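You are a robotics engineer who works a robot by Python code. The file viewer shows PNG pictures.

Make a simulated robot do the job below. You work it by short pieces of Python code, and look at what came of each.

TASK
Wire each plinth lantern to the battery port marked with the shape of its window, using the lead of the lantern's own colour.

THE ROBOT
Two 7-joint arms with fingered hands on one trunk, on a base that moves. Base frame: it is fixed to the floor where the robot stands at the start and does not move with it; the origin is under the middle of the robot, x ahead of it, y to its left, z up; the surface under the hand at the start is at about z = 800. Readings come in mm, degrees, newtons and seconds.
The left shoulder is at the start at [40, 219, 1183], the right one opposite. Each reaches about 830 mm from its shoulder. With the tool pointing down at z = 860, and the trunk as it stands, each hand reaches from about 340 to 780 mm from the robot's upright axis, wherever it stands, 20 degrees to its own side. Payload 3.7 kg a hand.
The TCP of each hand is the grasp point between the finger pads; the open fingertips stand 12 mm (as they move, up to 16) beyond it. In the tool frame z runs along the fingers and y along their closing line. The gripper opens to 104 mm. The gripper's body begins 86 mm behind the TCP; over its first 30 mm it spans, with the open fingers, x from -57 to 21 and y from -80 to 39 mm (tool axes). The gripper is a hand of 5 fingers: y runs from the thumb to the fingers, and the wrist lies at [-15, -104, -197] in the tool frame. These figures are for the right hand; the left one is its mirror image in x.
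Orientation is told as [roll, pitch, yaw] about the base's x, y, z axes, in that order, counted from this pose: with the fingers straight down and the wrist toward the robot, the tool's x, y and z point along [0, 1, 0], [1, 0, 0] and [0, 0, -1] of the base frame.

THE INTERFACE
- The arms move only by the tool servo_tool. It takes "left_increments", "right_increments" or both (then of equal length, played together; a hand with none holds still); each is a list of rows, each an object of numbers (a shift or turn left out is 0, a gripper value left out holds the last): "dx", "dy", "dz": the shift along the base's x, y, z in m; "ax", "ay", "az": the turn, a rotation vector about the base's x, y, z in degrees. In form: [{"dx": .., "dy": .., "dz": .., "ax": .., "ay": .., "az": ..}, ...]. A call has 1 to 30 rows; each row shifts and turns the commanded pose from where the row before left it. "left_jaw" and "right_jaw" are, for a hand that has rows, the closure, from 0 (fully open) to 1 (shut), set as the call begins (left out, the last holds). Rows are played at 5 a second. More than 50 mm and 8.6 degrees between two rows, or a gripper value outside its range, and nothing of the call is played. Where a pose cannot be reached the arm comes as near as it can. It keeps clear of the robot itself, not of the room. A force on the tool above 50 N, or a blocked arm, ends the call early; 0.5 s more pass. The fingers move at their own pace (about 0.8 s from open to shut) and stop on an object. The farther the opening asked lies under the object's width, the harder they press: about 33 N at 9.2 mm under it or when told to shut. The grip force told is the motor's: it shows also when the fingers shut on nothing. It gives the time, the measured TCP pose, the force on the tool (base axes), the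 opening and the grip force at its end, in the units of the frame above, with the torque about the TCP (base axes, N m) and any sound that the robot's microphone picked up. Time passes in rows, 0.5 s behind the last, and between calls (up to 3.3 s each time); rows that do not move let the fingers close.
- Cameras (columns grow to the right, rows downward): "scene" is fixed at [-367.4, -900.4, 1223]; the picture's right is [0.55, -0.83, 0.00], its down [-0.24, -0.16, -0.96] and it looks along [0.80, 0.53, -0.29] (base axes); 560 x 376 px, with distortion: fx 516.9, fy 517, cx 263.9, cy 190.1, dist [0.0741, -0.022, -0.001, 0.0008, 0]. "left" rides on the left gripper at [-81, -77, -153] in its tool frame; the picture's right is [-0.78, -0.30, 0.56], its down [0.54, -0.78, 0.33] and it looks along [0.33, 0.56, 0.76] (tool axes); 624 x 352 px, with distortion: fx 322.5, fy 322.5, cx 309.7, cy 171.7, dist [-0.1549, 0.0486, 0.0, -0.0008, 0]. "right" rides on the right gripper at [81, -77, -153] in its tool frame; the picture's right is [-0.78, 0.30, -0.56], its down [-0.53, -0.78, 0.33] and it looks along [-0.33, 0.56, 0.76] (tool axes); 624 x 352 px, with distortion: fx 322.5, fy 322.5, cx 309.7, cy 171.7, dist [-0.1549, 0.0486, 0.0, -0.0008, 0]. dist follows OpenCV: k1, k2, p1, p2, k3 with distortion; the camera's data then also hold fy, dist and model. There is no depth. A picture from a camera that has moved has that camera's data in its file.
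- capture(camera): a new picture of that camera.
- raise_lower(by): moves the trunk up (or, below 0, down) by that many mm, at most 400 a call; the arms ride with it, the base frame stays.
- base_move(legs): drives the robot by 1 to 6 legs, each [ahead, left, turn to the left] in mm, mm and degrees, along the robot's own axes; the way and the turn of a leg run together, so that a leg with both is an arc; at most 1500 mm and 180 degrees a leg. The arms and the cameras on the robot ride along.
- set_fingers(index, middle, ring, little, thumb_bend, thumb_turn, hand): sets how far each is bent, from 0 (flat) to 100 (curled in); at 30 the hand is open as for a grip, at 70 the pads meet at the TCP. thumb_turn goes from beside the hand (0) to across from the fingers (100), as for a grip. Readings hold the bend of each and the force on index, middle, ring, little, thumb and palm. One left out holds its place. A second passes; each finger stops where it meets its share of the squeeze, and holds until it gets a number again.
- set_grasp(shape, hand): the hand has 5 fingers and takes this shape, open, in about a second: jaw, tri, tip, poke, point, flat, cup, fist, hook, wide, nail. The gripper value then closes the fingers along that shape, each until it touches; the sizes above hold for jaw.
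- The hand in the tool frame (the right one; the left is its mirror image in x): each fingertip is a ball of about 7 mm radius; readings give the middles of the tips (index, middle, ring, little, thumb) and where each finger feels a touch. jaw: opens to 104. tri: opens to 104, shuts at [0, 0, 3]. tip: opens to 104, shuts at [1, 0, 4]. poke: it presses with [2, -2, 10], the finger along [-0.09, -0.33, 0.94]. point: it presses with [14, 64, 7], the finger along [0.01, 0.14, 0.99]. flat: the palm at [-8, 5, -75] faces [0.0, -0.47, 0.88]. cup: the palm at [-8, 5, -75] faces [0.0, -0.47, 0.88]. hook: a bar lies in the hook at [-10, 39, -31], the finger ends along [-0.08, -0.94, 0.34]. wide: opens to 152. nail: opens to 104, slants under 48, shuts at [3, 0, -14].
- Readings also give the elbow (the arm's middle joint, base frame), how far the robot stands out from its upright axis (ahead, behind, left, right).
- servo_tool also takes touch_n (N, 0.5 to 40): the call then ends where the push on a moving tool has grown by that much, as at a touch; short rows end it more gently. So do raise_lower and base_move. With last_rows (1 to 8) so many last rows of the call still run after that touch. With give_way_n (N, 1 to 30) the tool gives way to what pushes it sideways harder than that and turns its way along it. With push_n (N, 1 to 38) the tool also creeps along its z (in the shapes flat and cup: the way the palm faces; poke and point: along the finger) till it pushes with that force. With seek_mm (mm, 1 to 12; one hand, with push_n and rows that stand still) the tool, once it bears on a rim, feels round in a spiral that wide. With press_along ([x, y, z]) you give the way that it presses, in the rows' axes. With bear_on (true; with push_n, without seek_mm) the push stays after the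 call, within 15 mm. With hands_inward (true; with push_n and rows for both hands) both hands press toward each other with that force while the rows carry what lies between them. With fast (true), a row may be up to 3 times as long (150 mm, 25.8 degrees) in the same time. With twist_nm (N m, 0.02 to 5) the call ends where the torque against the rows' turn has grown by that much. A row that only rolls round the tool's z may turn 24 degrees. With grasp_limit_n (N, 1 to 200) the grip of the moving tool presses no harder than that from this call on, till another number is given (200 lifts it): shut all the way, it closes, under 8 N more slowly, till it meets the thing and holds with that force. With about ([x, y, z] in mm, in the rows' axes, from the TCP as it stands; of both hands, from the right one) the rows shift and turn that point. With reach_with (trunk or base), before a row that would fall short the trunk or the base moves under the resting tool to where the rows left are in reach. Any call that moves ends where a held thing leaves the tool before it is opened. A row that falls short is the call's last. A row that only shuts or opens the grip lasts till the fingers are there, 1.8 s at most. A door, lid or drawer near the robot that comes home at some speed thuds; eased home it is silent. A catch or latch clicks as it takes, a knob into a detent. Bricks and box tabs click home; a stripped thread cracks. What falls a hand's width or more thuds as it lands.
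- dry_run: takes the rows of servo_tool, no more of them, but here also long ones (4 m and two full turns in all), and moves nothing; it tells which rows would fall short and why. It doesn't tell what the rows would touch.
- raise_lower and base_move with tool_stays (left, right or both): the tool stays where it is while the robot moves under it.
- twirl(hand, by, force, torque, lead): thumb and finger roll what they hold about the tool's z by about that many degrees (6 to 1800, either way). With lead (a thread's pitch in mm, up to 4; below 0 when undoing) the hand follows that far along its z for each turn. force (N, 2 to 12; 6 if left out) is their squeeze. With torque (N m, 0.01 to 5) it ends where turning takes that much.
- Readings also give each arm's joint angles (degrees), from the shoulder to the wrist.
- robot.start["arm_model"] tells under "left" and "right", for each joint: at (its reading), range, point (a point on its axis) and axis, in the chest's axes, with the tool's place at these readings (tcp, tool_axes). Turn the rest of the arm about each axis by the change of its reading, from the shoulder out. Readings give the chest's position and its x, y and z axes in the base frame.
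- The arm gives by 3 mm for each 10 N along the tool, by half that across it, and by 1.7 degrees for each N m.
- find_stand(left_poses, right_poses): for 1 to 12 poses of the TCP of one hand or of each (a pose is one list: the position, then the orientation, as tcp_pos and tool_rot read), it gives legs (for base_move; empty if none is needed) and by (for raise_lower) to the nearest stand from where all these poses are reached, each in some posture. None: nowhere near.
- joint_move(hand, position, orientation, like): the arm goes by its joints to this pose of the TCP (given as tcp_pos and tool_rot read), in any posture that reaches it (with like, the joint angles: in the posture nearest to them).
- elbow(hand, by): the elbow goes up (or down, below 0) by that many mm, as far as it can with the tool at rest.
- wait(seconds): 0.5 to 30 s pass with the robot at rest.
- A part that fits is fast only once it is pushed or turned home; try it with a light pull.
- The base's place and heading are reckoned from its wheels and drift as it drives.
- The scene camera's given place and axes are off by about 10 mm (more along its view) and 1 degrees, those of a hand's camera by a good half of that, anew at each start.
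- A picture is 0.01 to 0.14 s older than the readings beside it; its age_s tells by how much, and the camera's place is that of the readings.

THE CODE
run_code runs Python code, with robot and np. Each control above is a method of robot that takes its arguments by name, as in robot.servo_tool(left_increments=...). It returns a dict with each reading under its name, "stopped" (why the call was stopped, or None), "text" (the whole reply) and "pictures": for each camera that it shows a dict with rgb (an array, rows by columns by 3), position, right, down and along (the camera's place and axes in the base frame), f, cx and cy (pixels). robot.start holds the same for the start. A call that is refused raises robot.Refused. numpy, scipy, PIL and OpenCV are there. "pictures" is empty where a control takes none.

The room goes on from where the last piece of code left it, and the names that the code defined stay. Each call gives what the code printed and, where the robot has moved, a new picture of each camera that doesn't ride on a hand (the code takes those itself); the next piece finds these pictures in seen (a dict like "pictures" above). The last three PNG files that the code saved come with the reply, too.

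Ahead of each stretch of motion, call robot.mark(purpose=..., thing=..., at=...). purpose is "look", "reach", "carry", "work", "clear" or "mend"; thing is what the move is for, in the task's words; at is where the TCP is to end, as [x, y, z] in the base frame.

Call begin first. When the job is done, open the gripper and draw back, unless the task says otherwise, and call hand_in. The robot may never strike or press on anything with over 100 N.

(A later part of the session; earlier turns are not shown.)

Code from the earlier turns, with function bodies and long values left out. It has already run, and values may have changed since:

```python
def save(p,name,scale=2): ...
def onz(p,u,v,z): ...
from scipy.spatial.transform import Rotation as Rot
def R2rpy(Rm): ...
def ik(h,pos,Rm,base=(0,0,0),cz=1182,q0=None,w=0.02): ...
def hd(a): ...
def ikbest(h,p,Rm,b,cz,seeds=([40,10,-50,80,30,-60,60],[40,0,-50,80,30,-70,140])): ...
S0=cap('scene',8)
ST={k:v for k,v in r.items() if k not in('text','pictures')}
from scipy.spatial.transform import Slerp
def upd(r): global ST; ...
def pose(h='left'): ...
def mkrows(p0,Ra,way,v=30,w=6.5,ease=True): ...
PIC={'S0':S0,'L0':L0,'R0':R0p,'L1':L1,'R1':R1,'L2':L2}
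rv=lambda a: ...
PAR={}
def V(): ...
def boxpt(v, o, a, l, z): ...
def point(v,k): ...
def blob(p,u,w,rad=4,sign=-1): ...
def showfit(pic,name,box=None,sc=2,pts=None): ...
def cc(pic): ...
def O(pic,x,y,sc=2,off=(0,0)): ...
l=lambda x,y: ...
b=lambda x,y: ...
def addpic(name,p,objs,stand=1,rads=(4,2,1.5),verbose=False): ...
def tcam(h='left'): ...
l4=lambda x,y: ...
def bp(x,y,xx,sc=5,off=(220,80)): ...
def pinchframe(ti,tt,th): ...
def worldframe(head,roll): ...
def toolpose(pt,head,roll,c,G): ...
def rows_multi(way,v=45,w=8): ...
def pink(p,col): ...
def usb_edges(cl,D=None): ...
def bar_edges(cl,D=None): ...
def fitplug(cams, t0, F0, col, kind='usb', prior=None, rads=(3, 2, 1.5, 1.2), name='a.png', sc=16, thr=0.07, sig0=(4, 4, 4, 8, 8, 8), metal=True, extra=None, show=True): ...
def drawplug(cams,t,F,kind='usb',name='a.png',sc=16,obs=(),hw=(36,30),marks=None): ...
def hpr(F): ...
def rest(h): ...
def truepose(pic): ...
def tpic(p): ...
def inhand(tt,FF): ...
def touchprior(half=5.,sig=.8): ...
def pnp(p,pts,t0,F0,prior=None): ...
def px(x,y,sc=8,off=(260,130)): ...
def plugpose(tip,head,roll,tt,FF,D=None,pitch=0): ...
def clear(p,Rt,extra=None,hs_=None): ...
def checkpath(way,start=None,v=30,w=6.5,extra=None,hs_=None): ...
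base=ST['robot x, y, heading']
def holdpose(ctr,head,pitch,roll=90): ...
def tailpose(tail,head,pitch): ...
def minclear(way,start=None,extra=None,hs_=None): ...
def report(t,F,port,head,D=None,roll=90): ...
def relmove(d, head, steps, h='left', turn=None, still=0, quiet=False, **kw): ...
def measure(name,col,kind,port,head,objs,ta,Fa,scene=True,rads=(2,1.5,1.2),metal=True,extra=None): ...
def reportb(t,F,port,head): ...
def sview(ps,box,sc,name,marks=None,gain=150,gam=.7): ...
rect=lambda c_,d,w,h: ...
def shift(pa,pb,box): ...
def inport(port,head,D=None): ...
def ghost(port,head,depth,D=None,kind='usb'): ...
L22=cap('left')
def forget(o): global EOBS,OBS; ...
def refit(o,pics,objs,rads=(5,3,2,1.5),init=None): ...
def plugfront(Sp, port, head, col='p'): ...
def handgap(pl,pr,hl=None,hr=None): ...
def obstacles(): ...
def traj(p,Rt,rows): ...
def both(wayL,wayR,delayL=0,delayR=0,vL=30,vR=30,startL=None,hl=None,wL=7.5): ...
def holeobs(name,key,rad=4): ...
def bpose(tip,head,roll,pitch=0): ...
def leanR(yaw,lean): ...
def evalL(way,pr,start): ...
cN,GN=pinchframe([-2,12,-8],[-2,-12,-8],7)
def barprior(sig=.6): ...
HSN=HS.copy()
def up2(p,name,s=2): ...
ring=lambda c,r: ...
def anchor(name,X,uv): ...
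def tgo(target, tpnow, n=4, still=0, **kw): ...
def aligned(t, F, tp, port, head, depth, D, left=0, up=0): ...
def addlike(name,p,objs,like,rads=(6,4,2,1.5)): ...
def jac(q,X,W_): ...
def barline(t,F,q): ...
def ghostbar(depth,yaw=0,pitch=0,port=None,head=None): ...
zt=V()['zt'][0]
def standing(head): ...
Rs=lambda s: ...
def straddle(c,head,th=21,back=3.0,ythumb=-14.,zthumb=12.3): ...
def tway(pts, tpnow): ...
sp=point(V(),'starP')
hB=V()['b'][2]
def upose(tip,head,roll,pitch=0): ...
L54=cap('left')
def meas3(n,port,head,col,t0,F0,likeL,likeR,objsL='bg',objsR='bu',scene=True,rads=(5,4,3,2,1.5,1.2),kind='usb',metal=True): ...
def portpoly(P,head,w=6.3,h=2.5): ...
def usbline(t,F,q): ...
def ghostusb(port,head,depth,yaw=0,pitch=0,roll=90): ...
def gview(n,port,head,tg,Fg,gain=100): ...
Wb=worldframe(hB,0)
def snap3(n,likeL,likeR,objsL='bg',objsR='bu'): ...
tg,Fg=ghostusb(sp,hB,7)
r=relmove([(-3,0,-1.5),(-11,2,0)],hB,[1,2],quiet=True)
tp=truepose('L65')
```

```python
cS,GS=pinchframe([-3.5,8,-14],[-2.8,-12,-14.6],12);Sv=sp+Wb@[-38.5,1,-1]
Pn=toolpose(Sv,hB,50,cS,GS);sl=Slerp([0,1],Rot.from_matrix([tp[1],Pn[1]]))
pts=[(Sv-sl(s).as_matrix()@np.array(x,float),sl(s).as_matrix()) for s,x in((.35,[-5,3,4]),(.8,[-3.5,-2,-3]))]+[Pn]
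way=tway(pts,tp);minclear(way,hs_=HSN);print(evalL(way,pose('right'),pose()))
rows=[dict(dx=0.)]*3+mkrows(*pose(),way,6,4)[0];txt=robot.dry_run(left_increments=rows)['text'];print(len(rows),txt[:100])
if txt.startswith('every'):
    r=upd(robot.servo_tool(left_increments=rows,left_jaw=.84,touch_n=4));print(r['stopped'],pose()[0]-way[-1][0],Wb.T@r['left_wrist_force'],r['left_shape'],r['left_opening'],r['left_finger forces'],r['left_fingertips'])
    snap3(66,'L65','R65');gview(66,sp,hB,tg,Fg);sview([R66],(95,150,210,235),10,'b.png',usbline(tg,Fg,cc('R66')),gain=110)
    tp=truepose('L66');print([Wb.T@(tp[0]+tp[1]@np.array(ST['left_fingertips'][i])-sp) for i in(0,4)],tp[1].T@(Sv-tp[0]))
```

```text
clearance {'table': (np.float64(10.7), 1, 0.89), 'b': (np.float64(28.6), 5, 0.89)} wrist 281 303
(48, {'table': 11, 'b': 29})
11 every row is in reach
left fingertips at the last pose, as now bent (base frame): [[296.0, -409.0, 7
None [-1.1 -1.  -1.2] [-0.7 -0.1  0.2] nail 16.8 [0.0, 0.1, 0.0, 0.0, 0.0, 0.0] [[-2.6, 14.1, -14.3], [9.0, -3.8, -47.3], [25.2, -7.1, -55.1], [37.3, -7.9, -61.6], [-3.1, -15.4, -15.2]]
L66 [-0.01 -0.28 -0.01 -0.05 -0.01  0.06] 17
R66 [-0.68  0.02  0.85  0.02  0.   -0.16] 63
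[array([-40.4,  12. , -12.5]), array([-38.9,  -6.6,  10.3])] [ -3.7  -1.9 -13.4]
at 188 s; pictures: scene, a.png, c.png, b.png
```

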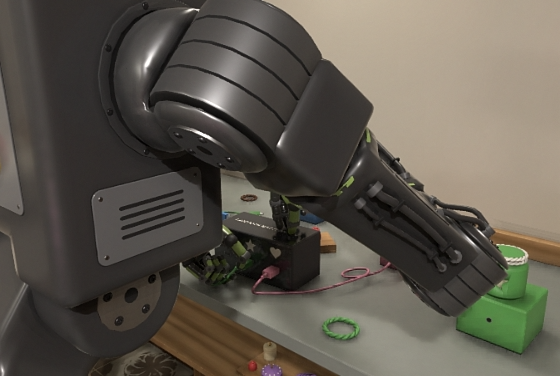

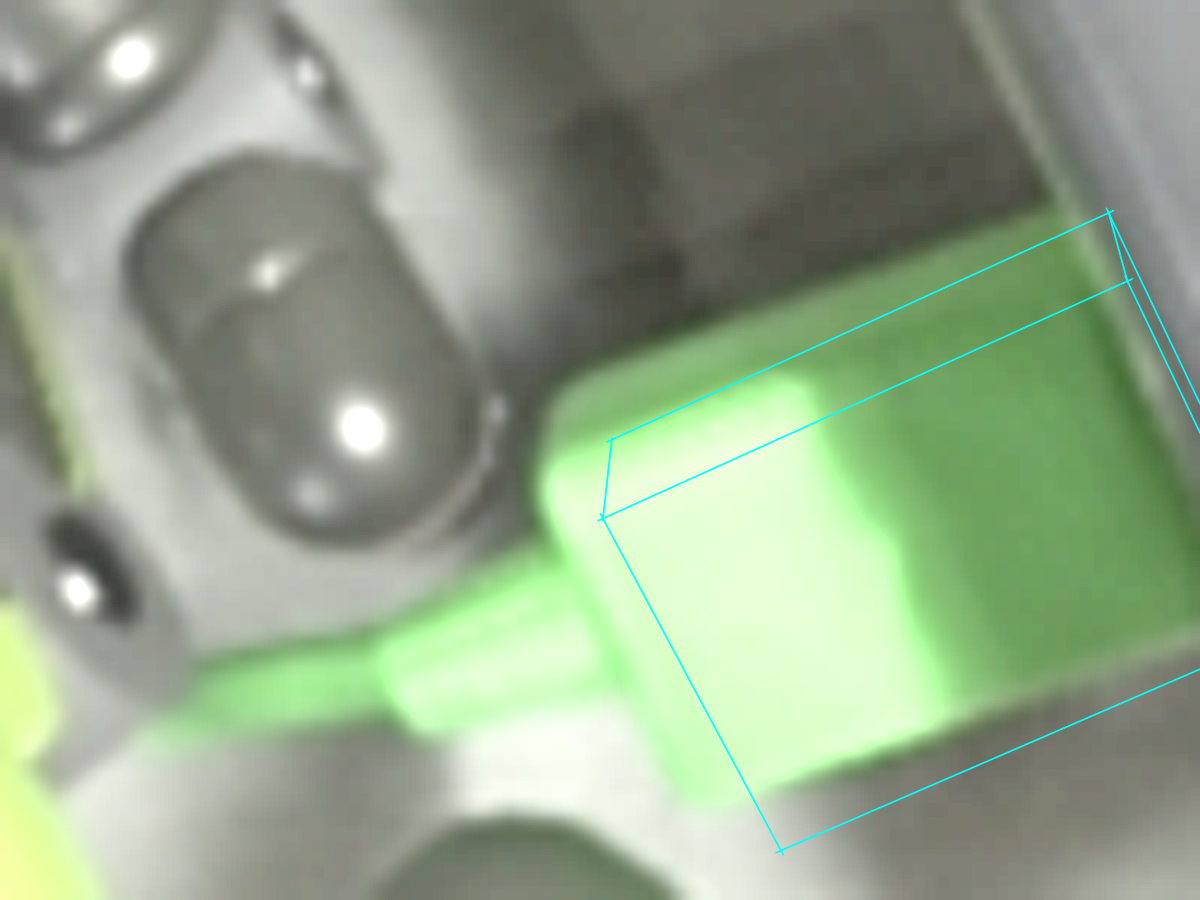

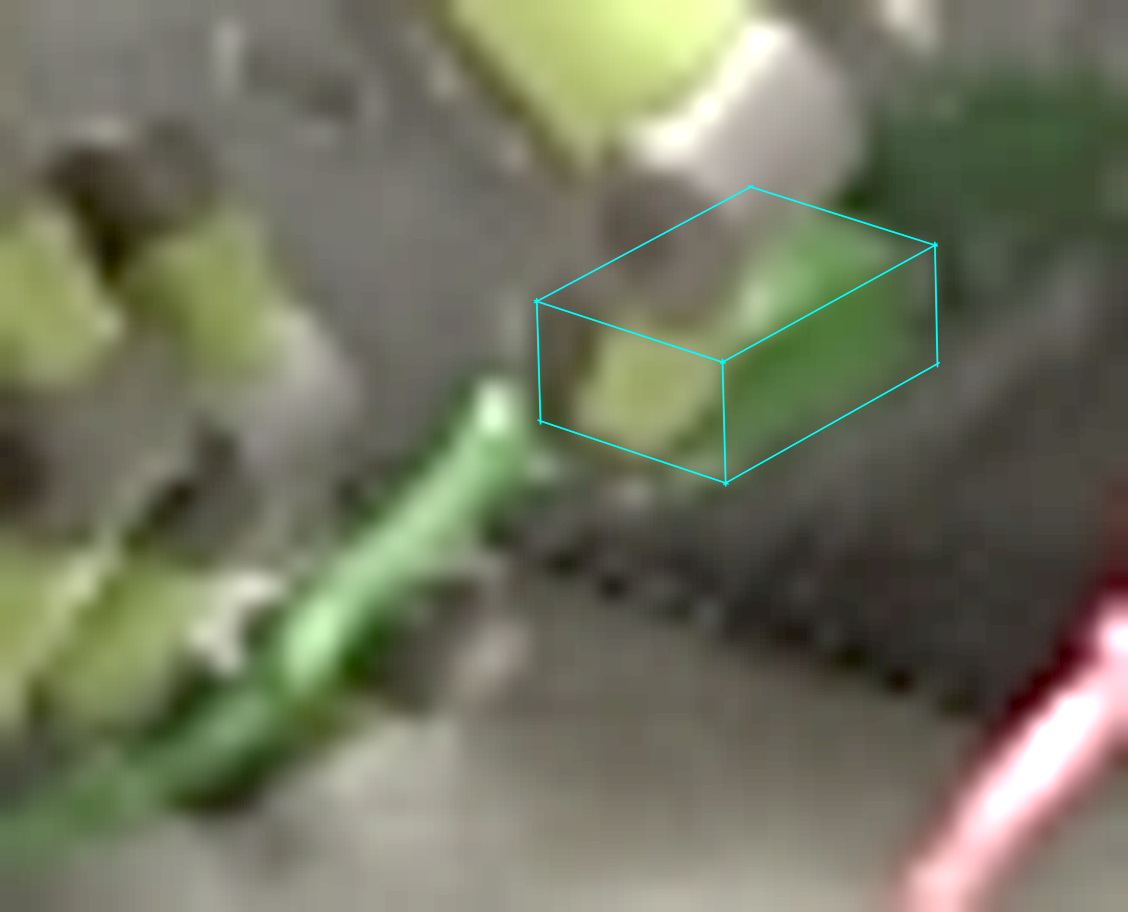

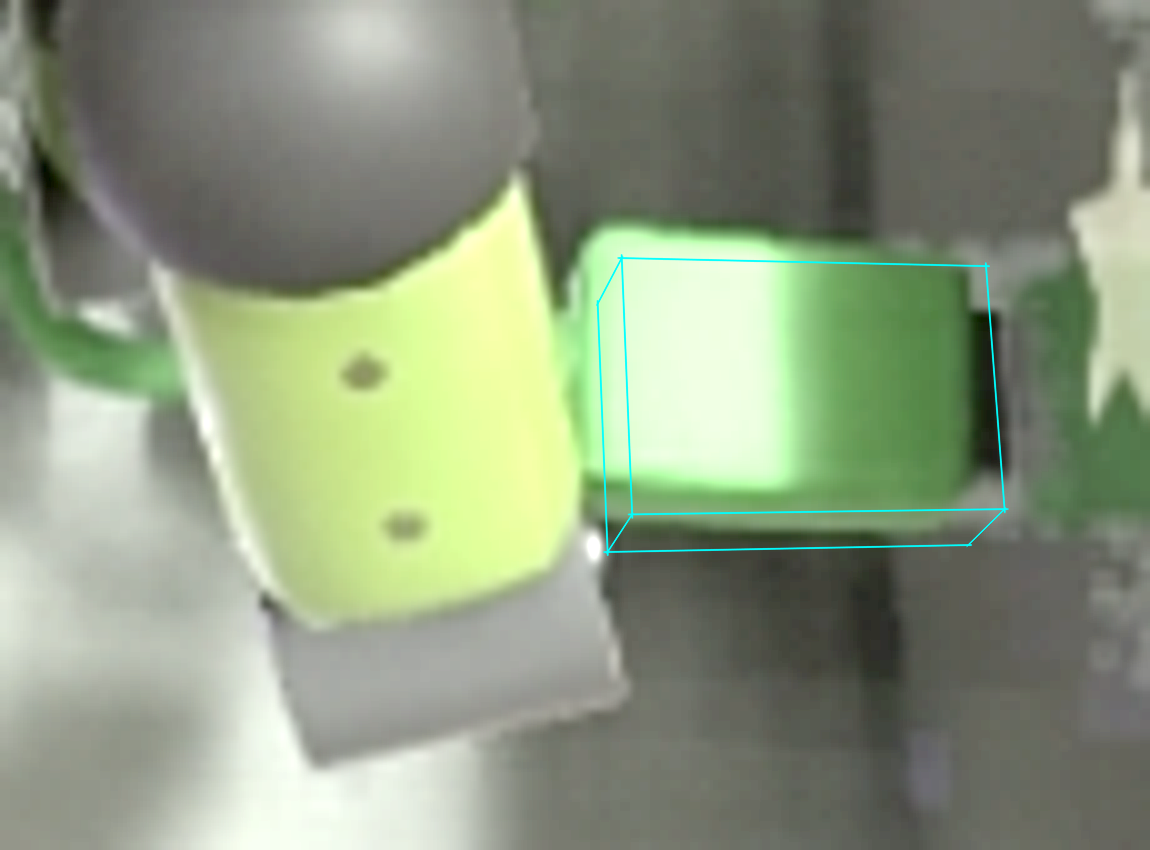

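```python
robot.mark(purpose='work',thing='green lead, flat plug into the star port',at=[296,-428,821])
r=relmove([(0,0,0),(2,-2.4,.9)],hB,[3,2],left_jaw=1.0,grasp_limit_n=18,quiet=True);print(r['stopped'],r['left_tcp_pos'],Wb.T@r['left_wrist_force'],r['left_opening'],r['left_finger forces'],r['left_fingertips'],r.get('left_touch'))
snap3(67,'L66','R66');gview(67,sp,hB,tg,Fg);sview([R67],(95,150,210,235),10,'b.png',usbline(tg,Fg,cc('R67')),gain=110)
```

```text
None [289.1, -429.8, 822.5] [-4.6  0.4 -0.5] 0.3 [5.1, 0.0, 0.0, 0.0, 6.5, 0.0] [[-5.0, 2.1, -14.0], [8.0, -4.2, -55.4], [25.5, -6.7, -61.6], [36.0, -6.7, -68.2], [-2.5, -11.3, -16.3]] [[-7.3, -1.3, -17.3], None, None, None, [-4.0, -6.0, -18.4]]
L67 [-0.49  0.09  0.94 -0.02 -0.03  0.1 ] 19
R67 [-0.67  0.04  0.83  0.01  0.01 -0.15] 63
at 190 s; pictures: scene, a.png, c.png, b.png
```

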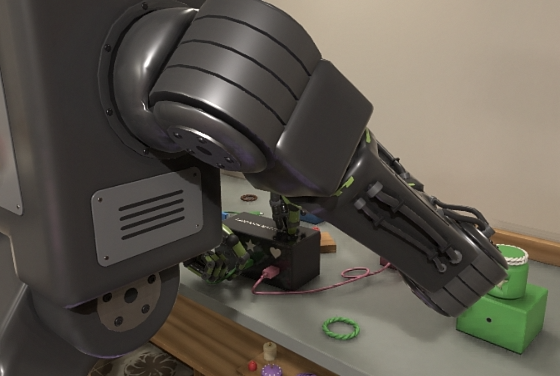

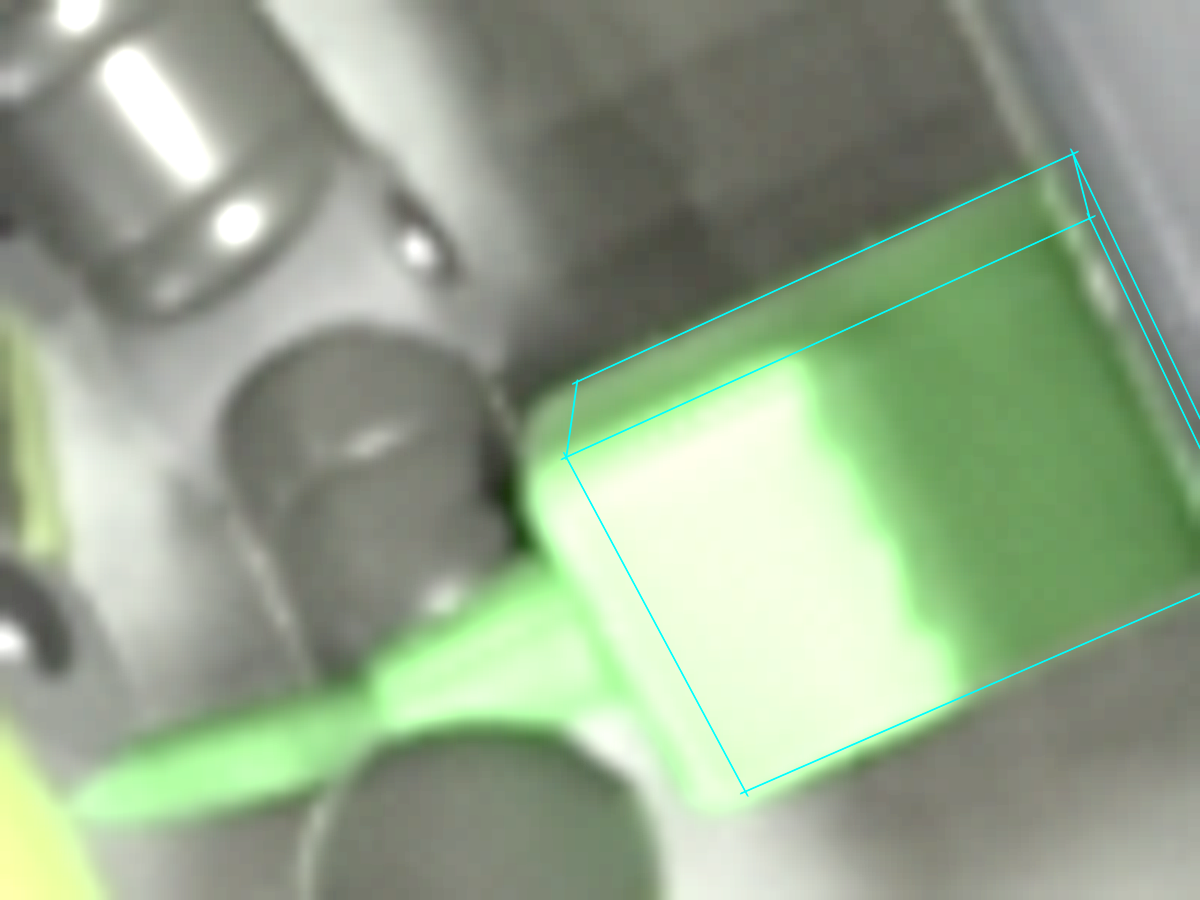

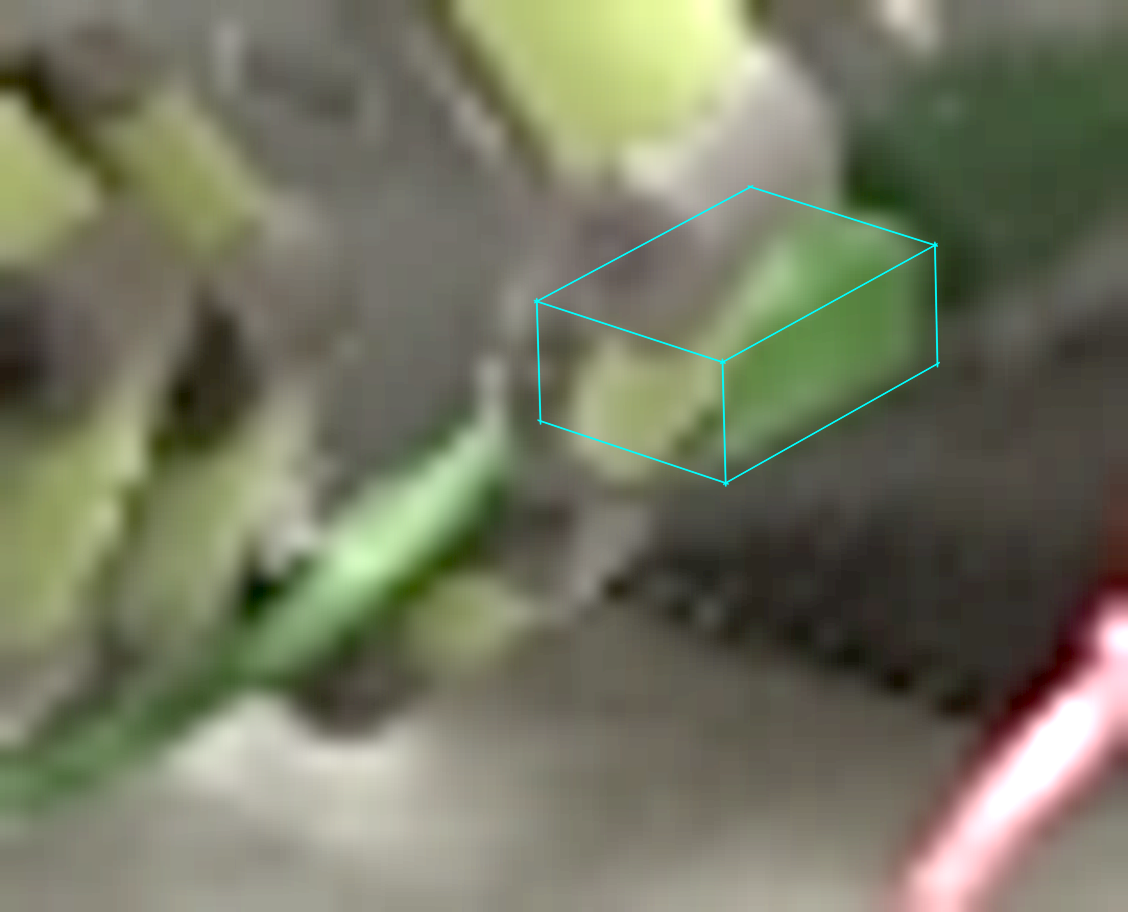

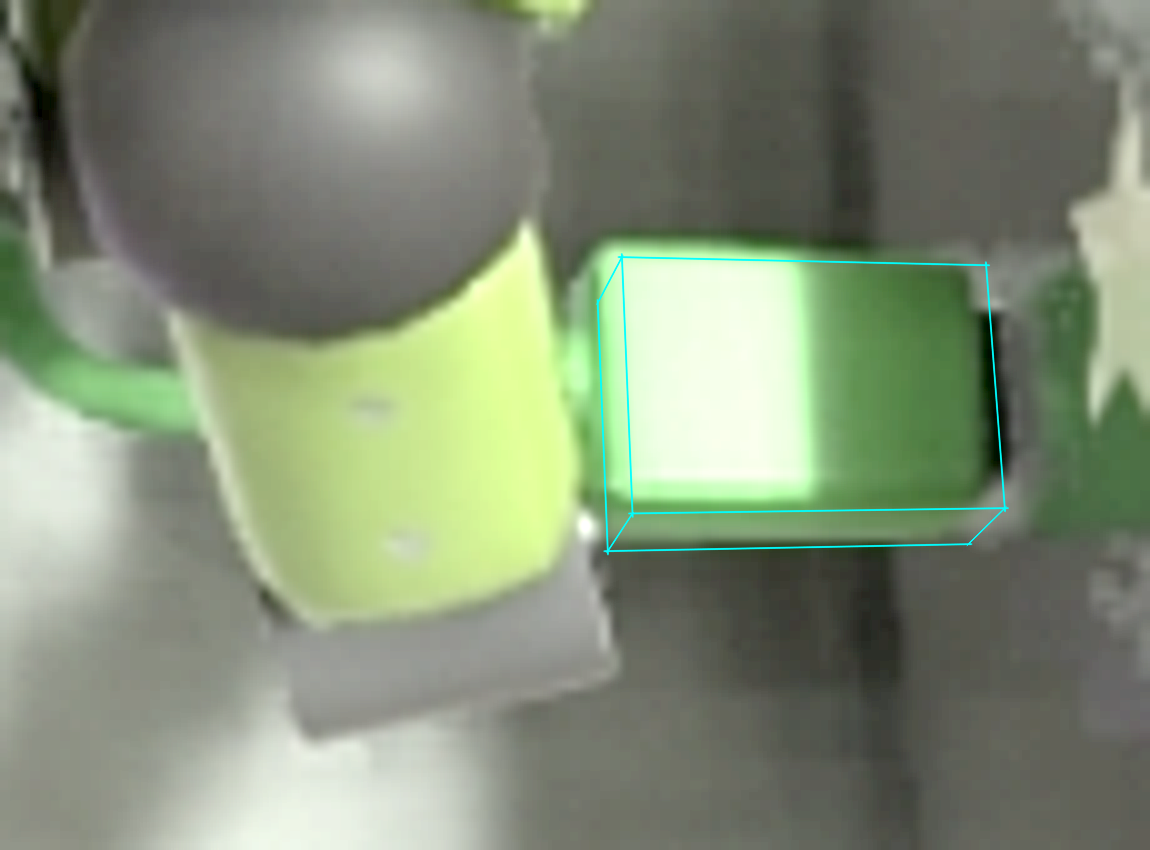

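```python
r=relmove([(11,-.3,-.8)],hB,[8],touch_n=14,quiet=True);print(r['stopped'],r['left_tcp_pos'],Wb.T@r['left_wrist_force'],r['left_opening'],r['left_finger forces'],r.get('heard'),r['left_fingertips'])
snap3(68,'L66','R66');gview(68,sp,hB,tg,Fg);sview([R68],(95,150,210,235),10,'b.png',usbline(tg,Fg,cc('R68')),gain=110)
```

```text
None [294.2, -432.2, 819.8] [-14.5  -1.8   0.1] 0.3 [9.8, 0.0, 0.0, 0.0, 7.6, 0.1] snap [[-5.0, 2.1, -14.0], [7.8, -3.0, -58.1], [24.6, -4.2, -65.6], [37.4, -4.9, -69.7], [-0.3, -8.5, -16.1]]
L68 [ 0.95  0.37  0.71  0.05 -0.12  0.04] 16
R68 [-0.42 -0.61  0.89 -0.07 -0.   -0.19] 62
at 192 s; pictures: scene, a.png, c.png, b.png
```

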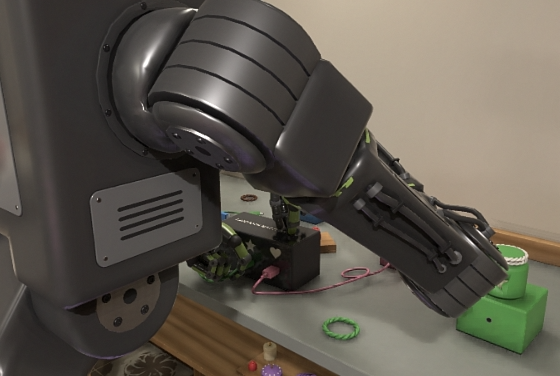

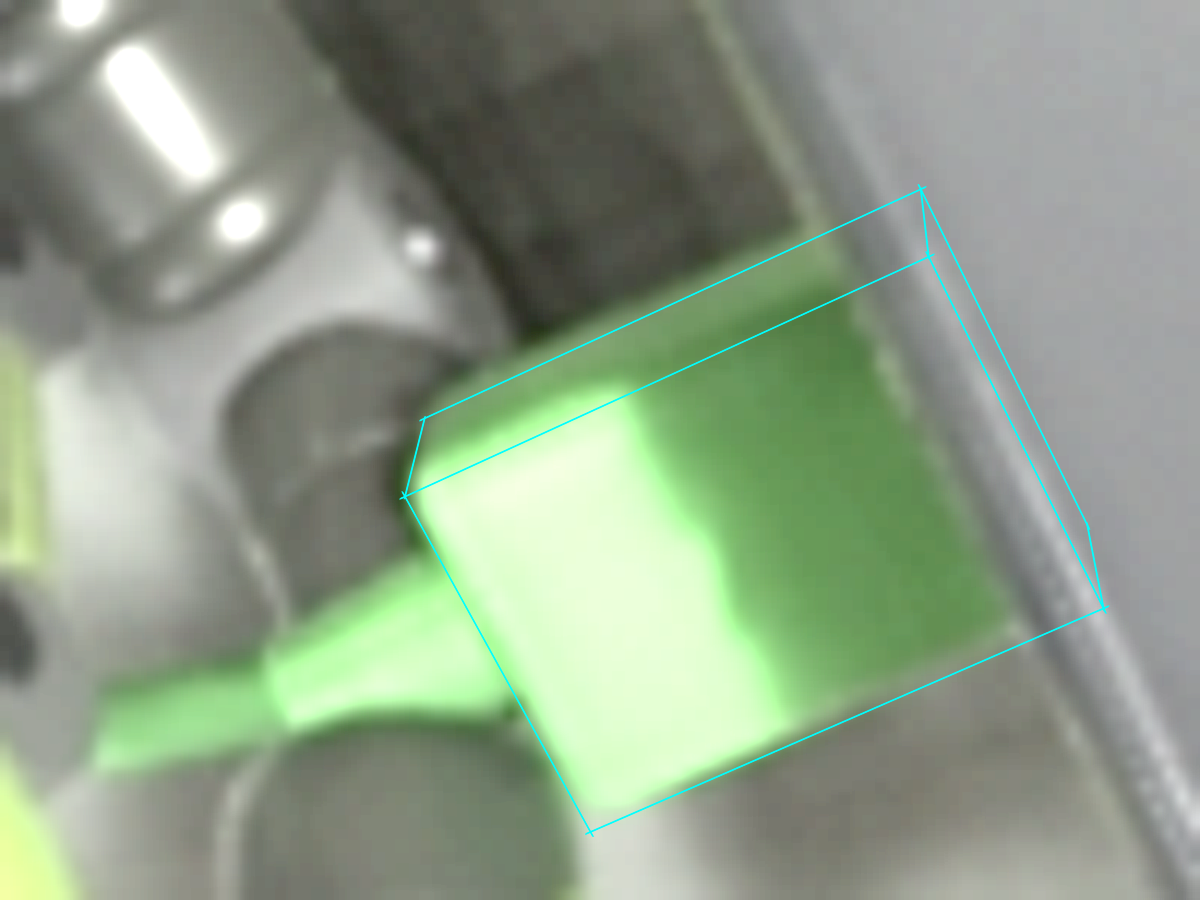

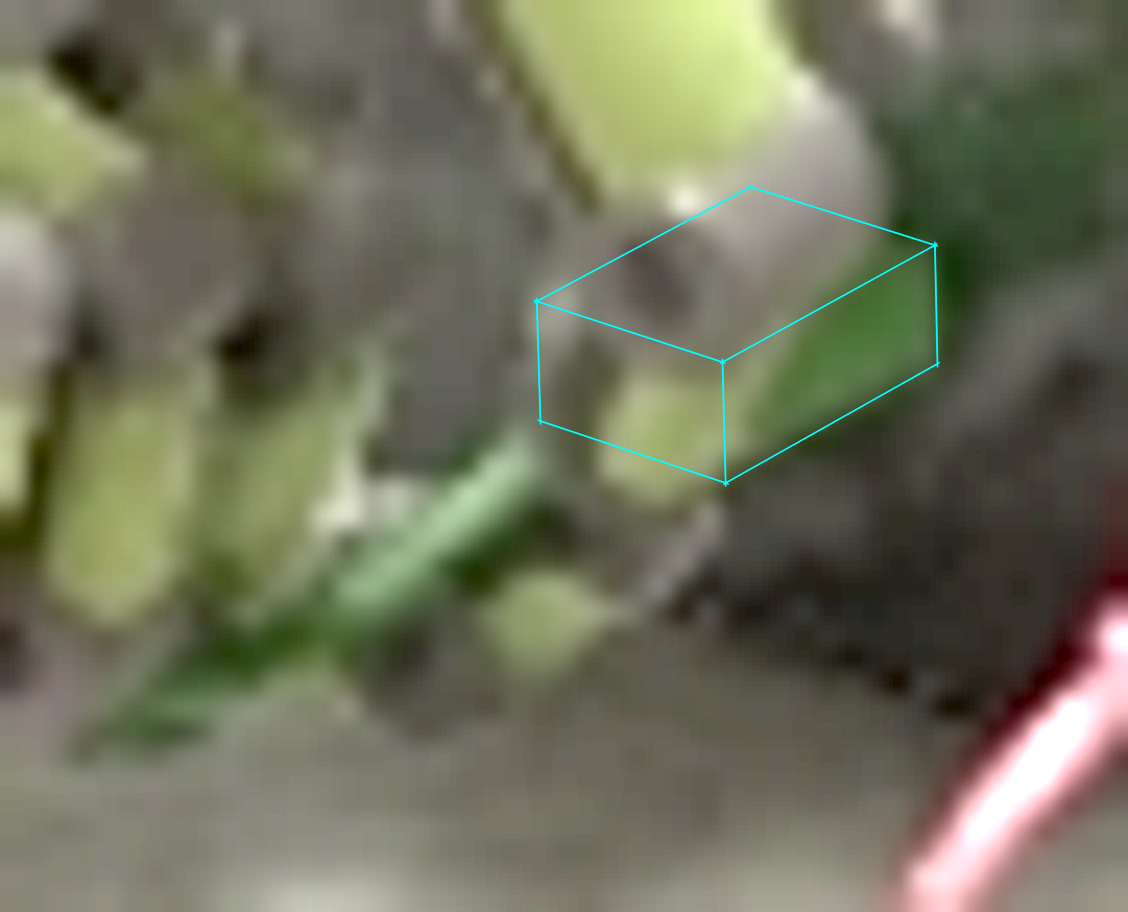

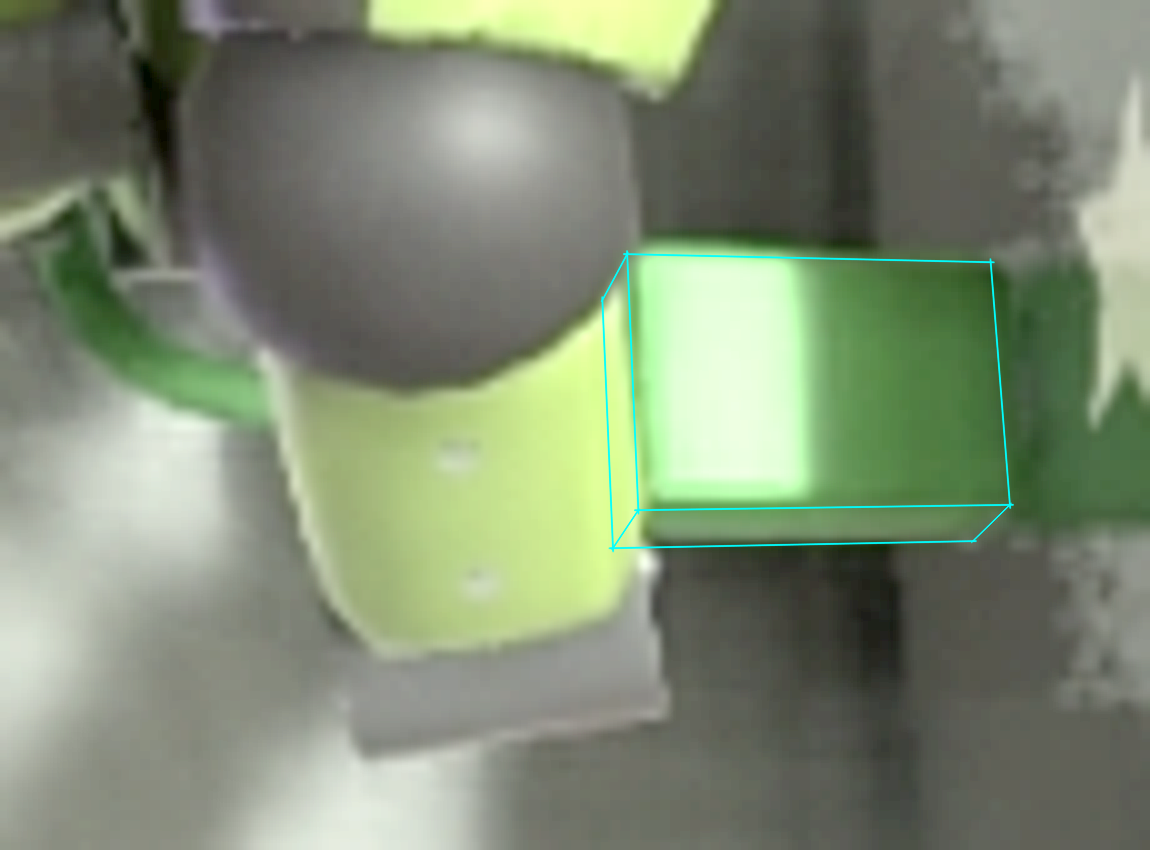

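```python
r=relmove([(-14,1,1)],hB,[6],still=2,quiet=True);print(r['stopped'],r['left_tcp_pos'],Wb.T@r['left_mean force'],r['left_opening'],r['left_finger forces'],r.get('heard'))
snap3(69,'L66','R66');sview([R69],(95,150,210,235),10,'b.png',usbline(tg,Fg,cc('R69')),gain=110);save(R69,'c.png')
x0=onz(*O('R69',730,122),zt+6.5);print(x0)
def lying(head): return standing(head)
gB,gBF=fitplug([cc('R69'),cc('R55')],x0,lying(-68),'g','bar',prior=rest(6.5),rads=(4,3,2,1.5));print(gB,np.degrees(np.arctan2(gBF[1,0],gBF[0,0])))
```

```text
None [291.3, -428.7, 822.7] [ 5.9 -1.2  0.1] 0.3 [8.1, 0.1, 0.0, 0.1, 6.0, 0.0] None
L69 [-0.4   0.43  0.56  0.04 -0.    0.07] 18
R69 [-0.42 -0.03  0.63  0.    0.09 -0.15] 63
[ 605.7 -242.6  803.1]
fit [ 2.8 -0.4 -0.   0.  -0.1 11.5] sd [0.36 0.68 0.39 1.13 0.58 2.02] n 40 cost 7.1
[ 606.4 -245.4  803.1] -56.49907169657335
at 194 s; pictures: scene, b.png, c.png, a.png
```

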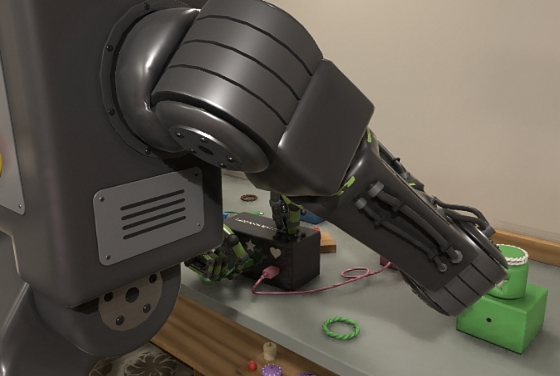

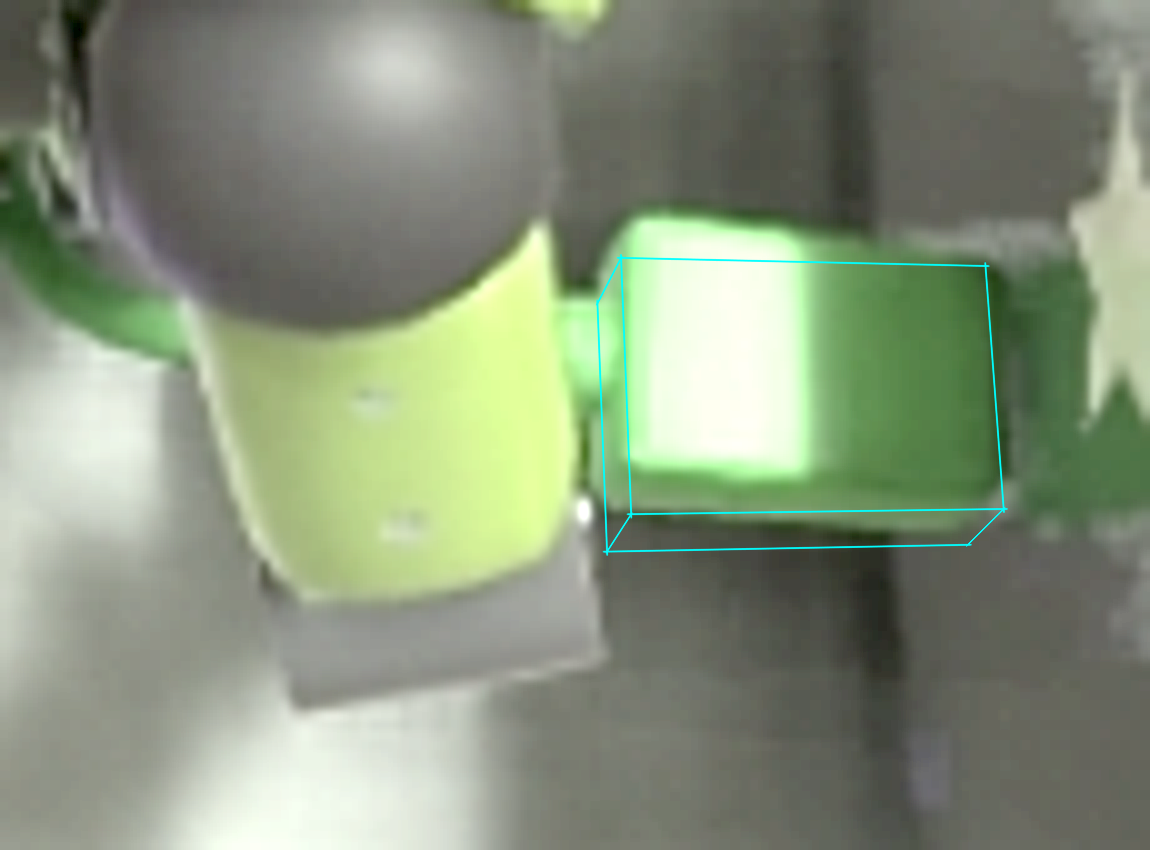

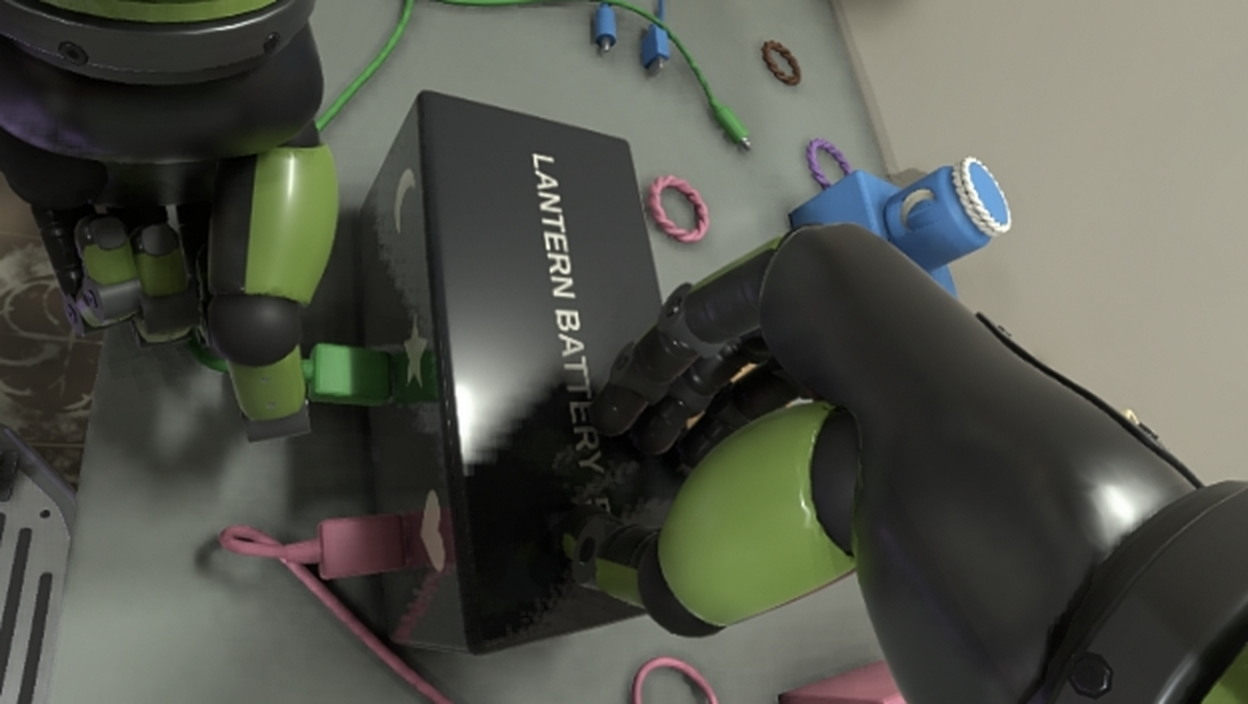

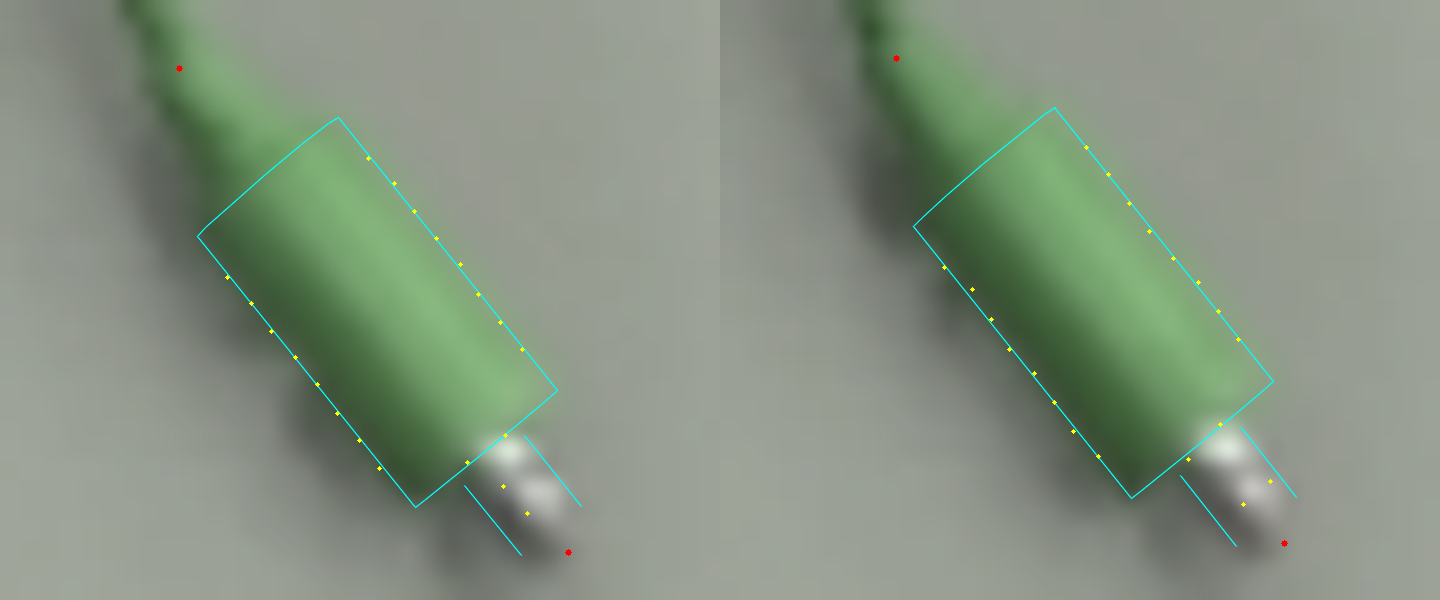

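```python
gH=point(V(),'gH');hG=V()['g'][2];Wg=worldframe(hG,0);print(gH,hG)
gb=-56.5
def npose(c,head,roll,th=7,back=1.5): 
    c_,G_=pinchframe([-3.5,9.6,-13.5],[-2.5,-14.2,-14.5],th);return toolpose(np.array(c,float)-hd(head)*back,head,roll,c_,G_)
def longrows(way,start=None,h='left'):
    p,Rt=start or pose(h);rows=[]
    for q,Rq in way:
        d=(np.array(q)-p)/1000;a=np.degrees(Rot.from_matrix(Rq@Rt.T).as_rotvec());rows.append(dict(dx=float(d[0]),dy=float(d[1]),dz=float(d[2]),ax=float(a[0]),ay=float(a[1]),az=float(a[2])));p,Rt=np.array(q),Rq
    return rows
for roll in(50,60,70):
  for th in (7,15):
    P=npose(gH-hd(hG)*12.5,hG,roll,th);P0=npose(gH-hd(hG)*40,hG,roll,th)
    o=[]
    for b_ in (base,[-80,-540,-12],[-85,-560,-20],[-65,-462,-22]):
        o.append([round(ikbest('left',*p_,b_,1185,seeds=([60,-5,-62,55,55,-80,140],))[1]) for p_ in(P,P0)])
    print(roll,th,o,ikbest('left',*P0,base,1185,seeds=([60,-5,-62,55,55,-80,140],))[0].round(),[(round(a),b,c) for a,b,c in clear(*P,hs_=HSN)[:2]])
pick=npose(gB,gb,0)
Pg=npose(gH-hd(hG)*12.5,hG,50);Pg0=npose(gH-hd(hG)*40,hG,50)
lidG=boxpt(V(),'g',37,0,922-zt);rG=(lidG+[-3,-3,21],leanR(72,36))
fs=robot.find_stand(left_poses=[[*map(float,p_[0]),*map(float,R2rpy(p_[1]))] for p_ in(Pg,Pg0)],right_poses=[[*map(float,rG[0]),*map(float,R2rpy(rG[1]))]]);print(fs['text'])
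```

```text
[ 341.9 -811.4  831.1] -10.858037708960179
50 7 [[24, 19], [0, 0], [0, 0], [0, 0]] [ 60. -20. -83.  56.  57. -73. 169.] [(1, 'g', 5), (7, 'gjar', 7)]
50 15 [[28, 28], [0, 0], [0, 0], [0, 0]] [ 49. -20. -71.  62.  36. -79. 169.] [(2, 'g', 5), (9, 'table', 1)]
60 7 [[4, 0], [0, 0], [0, 0], [0, 0]] [ 54. -20. -75.  57.  51. -71. 166.] [(2, 'g', 5), (5, 'table', 2)]
60 15 [[9, 9], [0, 0], [0, 0], [0, 0]] [ 44. -20. -66.  63.  32. -75. 169.] [(3, 'g', 5), (5, 'table', 2)]
70 7 [[0, 0], [0, 0], [0, 0], [0, 0]] [ 45. -16. -66.  63.  45. -67. 160.] [(-3, 'table', 2), (2, 'g', 5)]
70 15 [[0, 0], [0, 0], [0, 0], [0, 0]] [ 40. -17. -64.  67.  32. -68. 169.] [(-3, 'table', 2), (3, 'g', 5)]
legs: [[150.0, -75.0, 0.0]]
by: 0.0
at 194 s; pictures: scene
```

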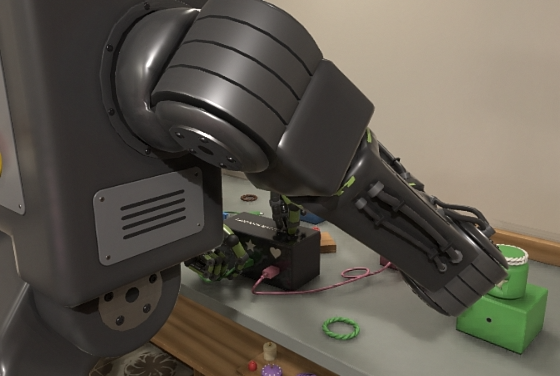

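```python
print([k for k in PAR if not k.startswith('n_')]); print(PAR.get('drift1'))
def asif(P,b):
    R0_=rv([0,0,base[2]]);Rb=rv([0,0,b[2]]);return R0_@(Rb.T@(np.array(P[0])-[b[0],b[1],0]))+[base[0],base[1],0],R0_@Rb.T@P[1]
def pl(P): return [*map(float,P[0]),*map(float,R2rpy(P[1]))]
def side(l,turn=0,a=0): return [*(np.array(base[:2])+hd(base[2])[:2]*a+hd(base[2]+90)[:2]*l),base[2]+turn]
for l,tn in((0,0),(-80,0),(-120,0),(-160,0),(0,-12),(-60,-8),(-100,-8)):
    b_=side(l,tn)
    a1=robot.find_stand(left_poses=[pl(asif(p_,b_)) for p_ in(Pg,Pg0)])['text'].replace('\n',' ');a2=robot.find_stand(right_poses=[pl(asif(rG,b_))])['text'].replace('\n',' ')
    print(l,tn,a1,'|',a2,ikbest('left',*Pg0,b_,1185,seeds=([60,-5,-62,55,55,-80,140],))[0].round())
save(L54,'a.png');save(L22,'b.png');save(S0,'c.png')
```

```text
['c_scene', 'c_left', 'c_right', 'drift0', 'zt', 'b', 'bdim', 'u', 'p', 'g', 'ldim', 'hh', 'brown', 'purple', 'teal', 'orange', 'pring', 'gring', 'yellow', 'kA', 'kB', 'rr']
None
0 0 legs: [[150.0, -75.0, 0.0]] by: 0.0 | legs: [[75.0, 0.0, 0.0]] by: 0.0 [ 60. -20. -83.  56.  57. -73. 169.]
-80 0 legs: [[150.0, 0.0, 0.0]] by: 0.0 | legs: [] by: -100.0 [ 51. -11. -71.  71.  44. -88. 167.]
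-120 0 legs: [[150.0, 0.0, 0.0]] by: 0.0 | legs: [] by: 0.0 [ 49.  -4. -70.  80.  45. -90. 167.]
-160 0 legs: [[75.0, -75.0, 0.0]] by: 0.0 | legs: [] by: 0.0 [ 48.   3. -68.  88.  46. -92. 167.]
0 -12 legs: [[150.0, -75.0, 0.0]] by: 0.0 | legs: [[75.0, -75.0, 0.0]] by: 0.0 [ 49. -15. -61.  63.  35. -89. 169.]
-60 -8 legs: [[150.0, 0.0, 0.0]] by: 0.0 | legs: [[75.0, 0.0, 0.0]] by: 0.0 [ 47.  -8. -63.  75.  38. -92. 169.]
-100 -8 legs: [[150.0, 0.0, 0.0]] by: 0.0 | legs: [[75.0, 0.0, 0.0]] by: 0.0 [ 45.  -1. -62.  84.  39. -94. 169.]
at 194 s; pictures: scene, a.png, b.png, c.png
```

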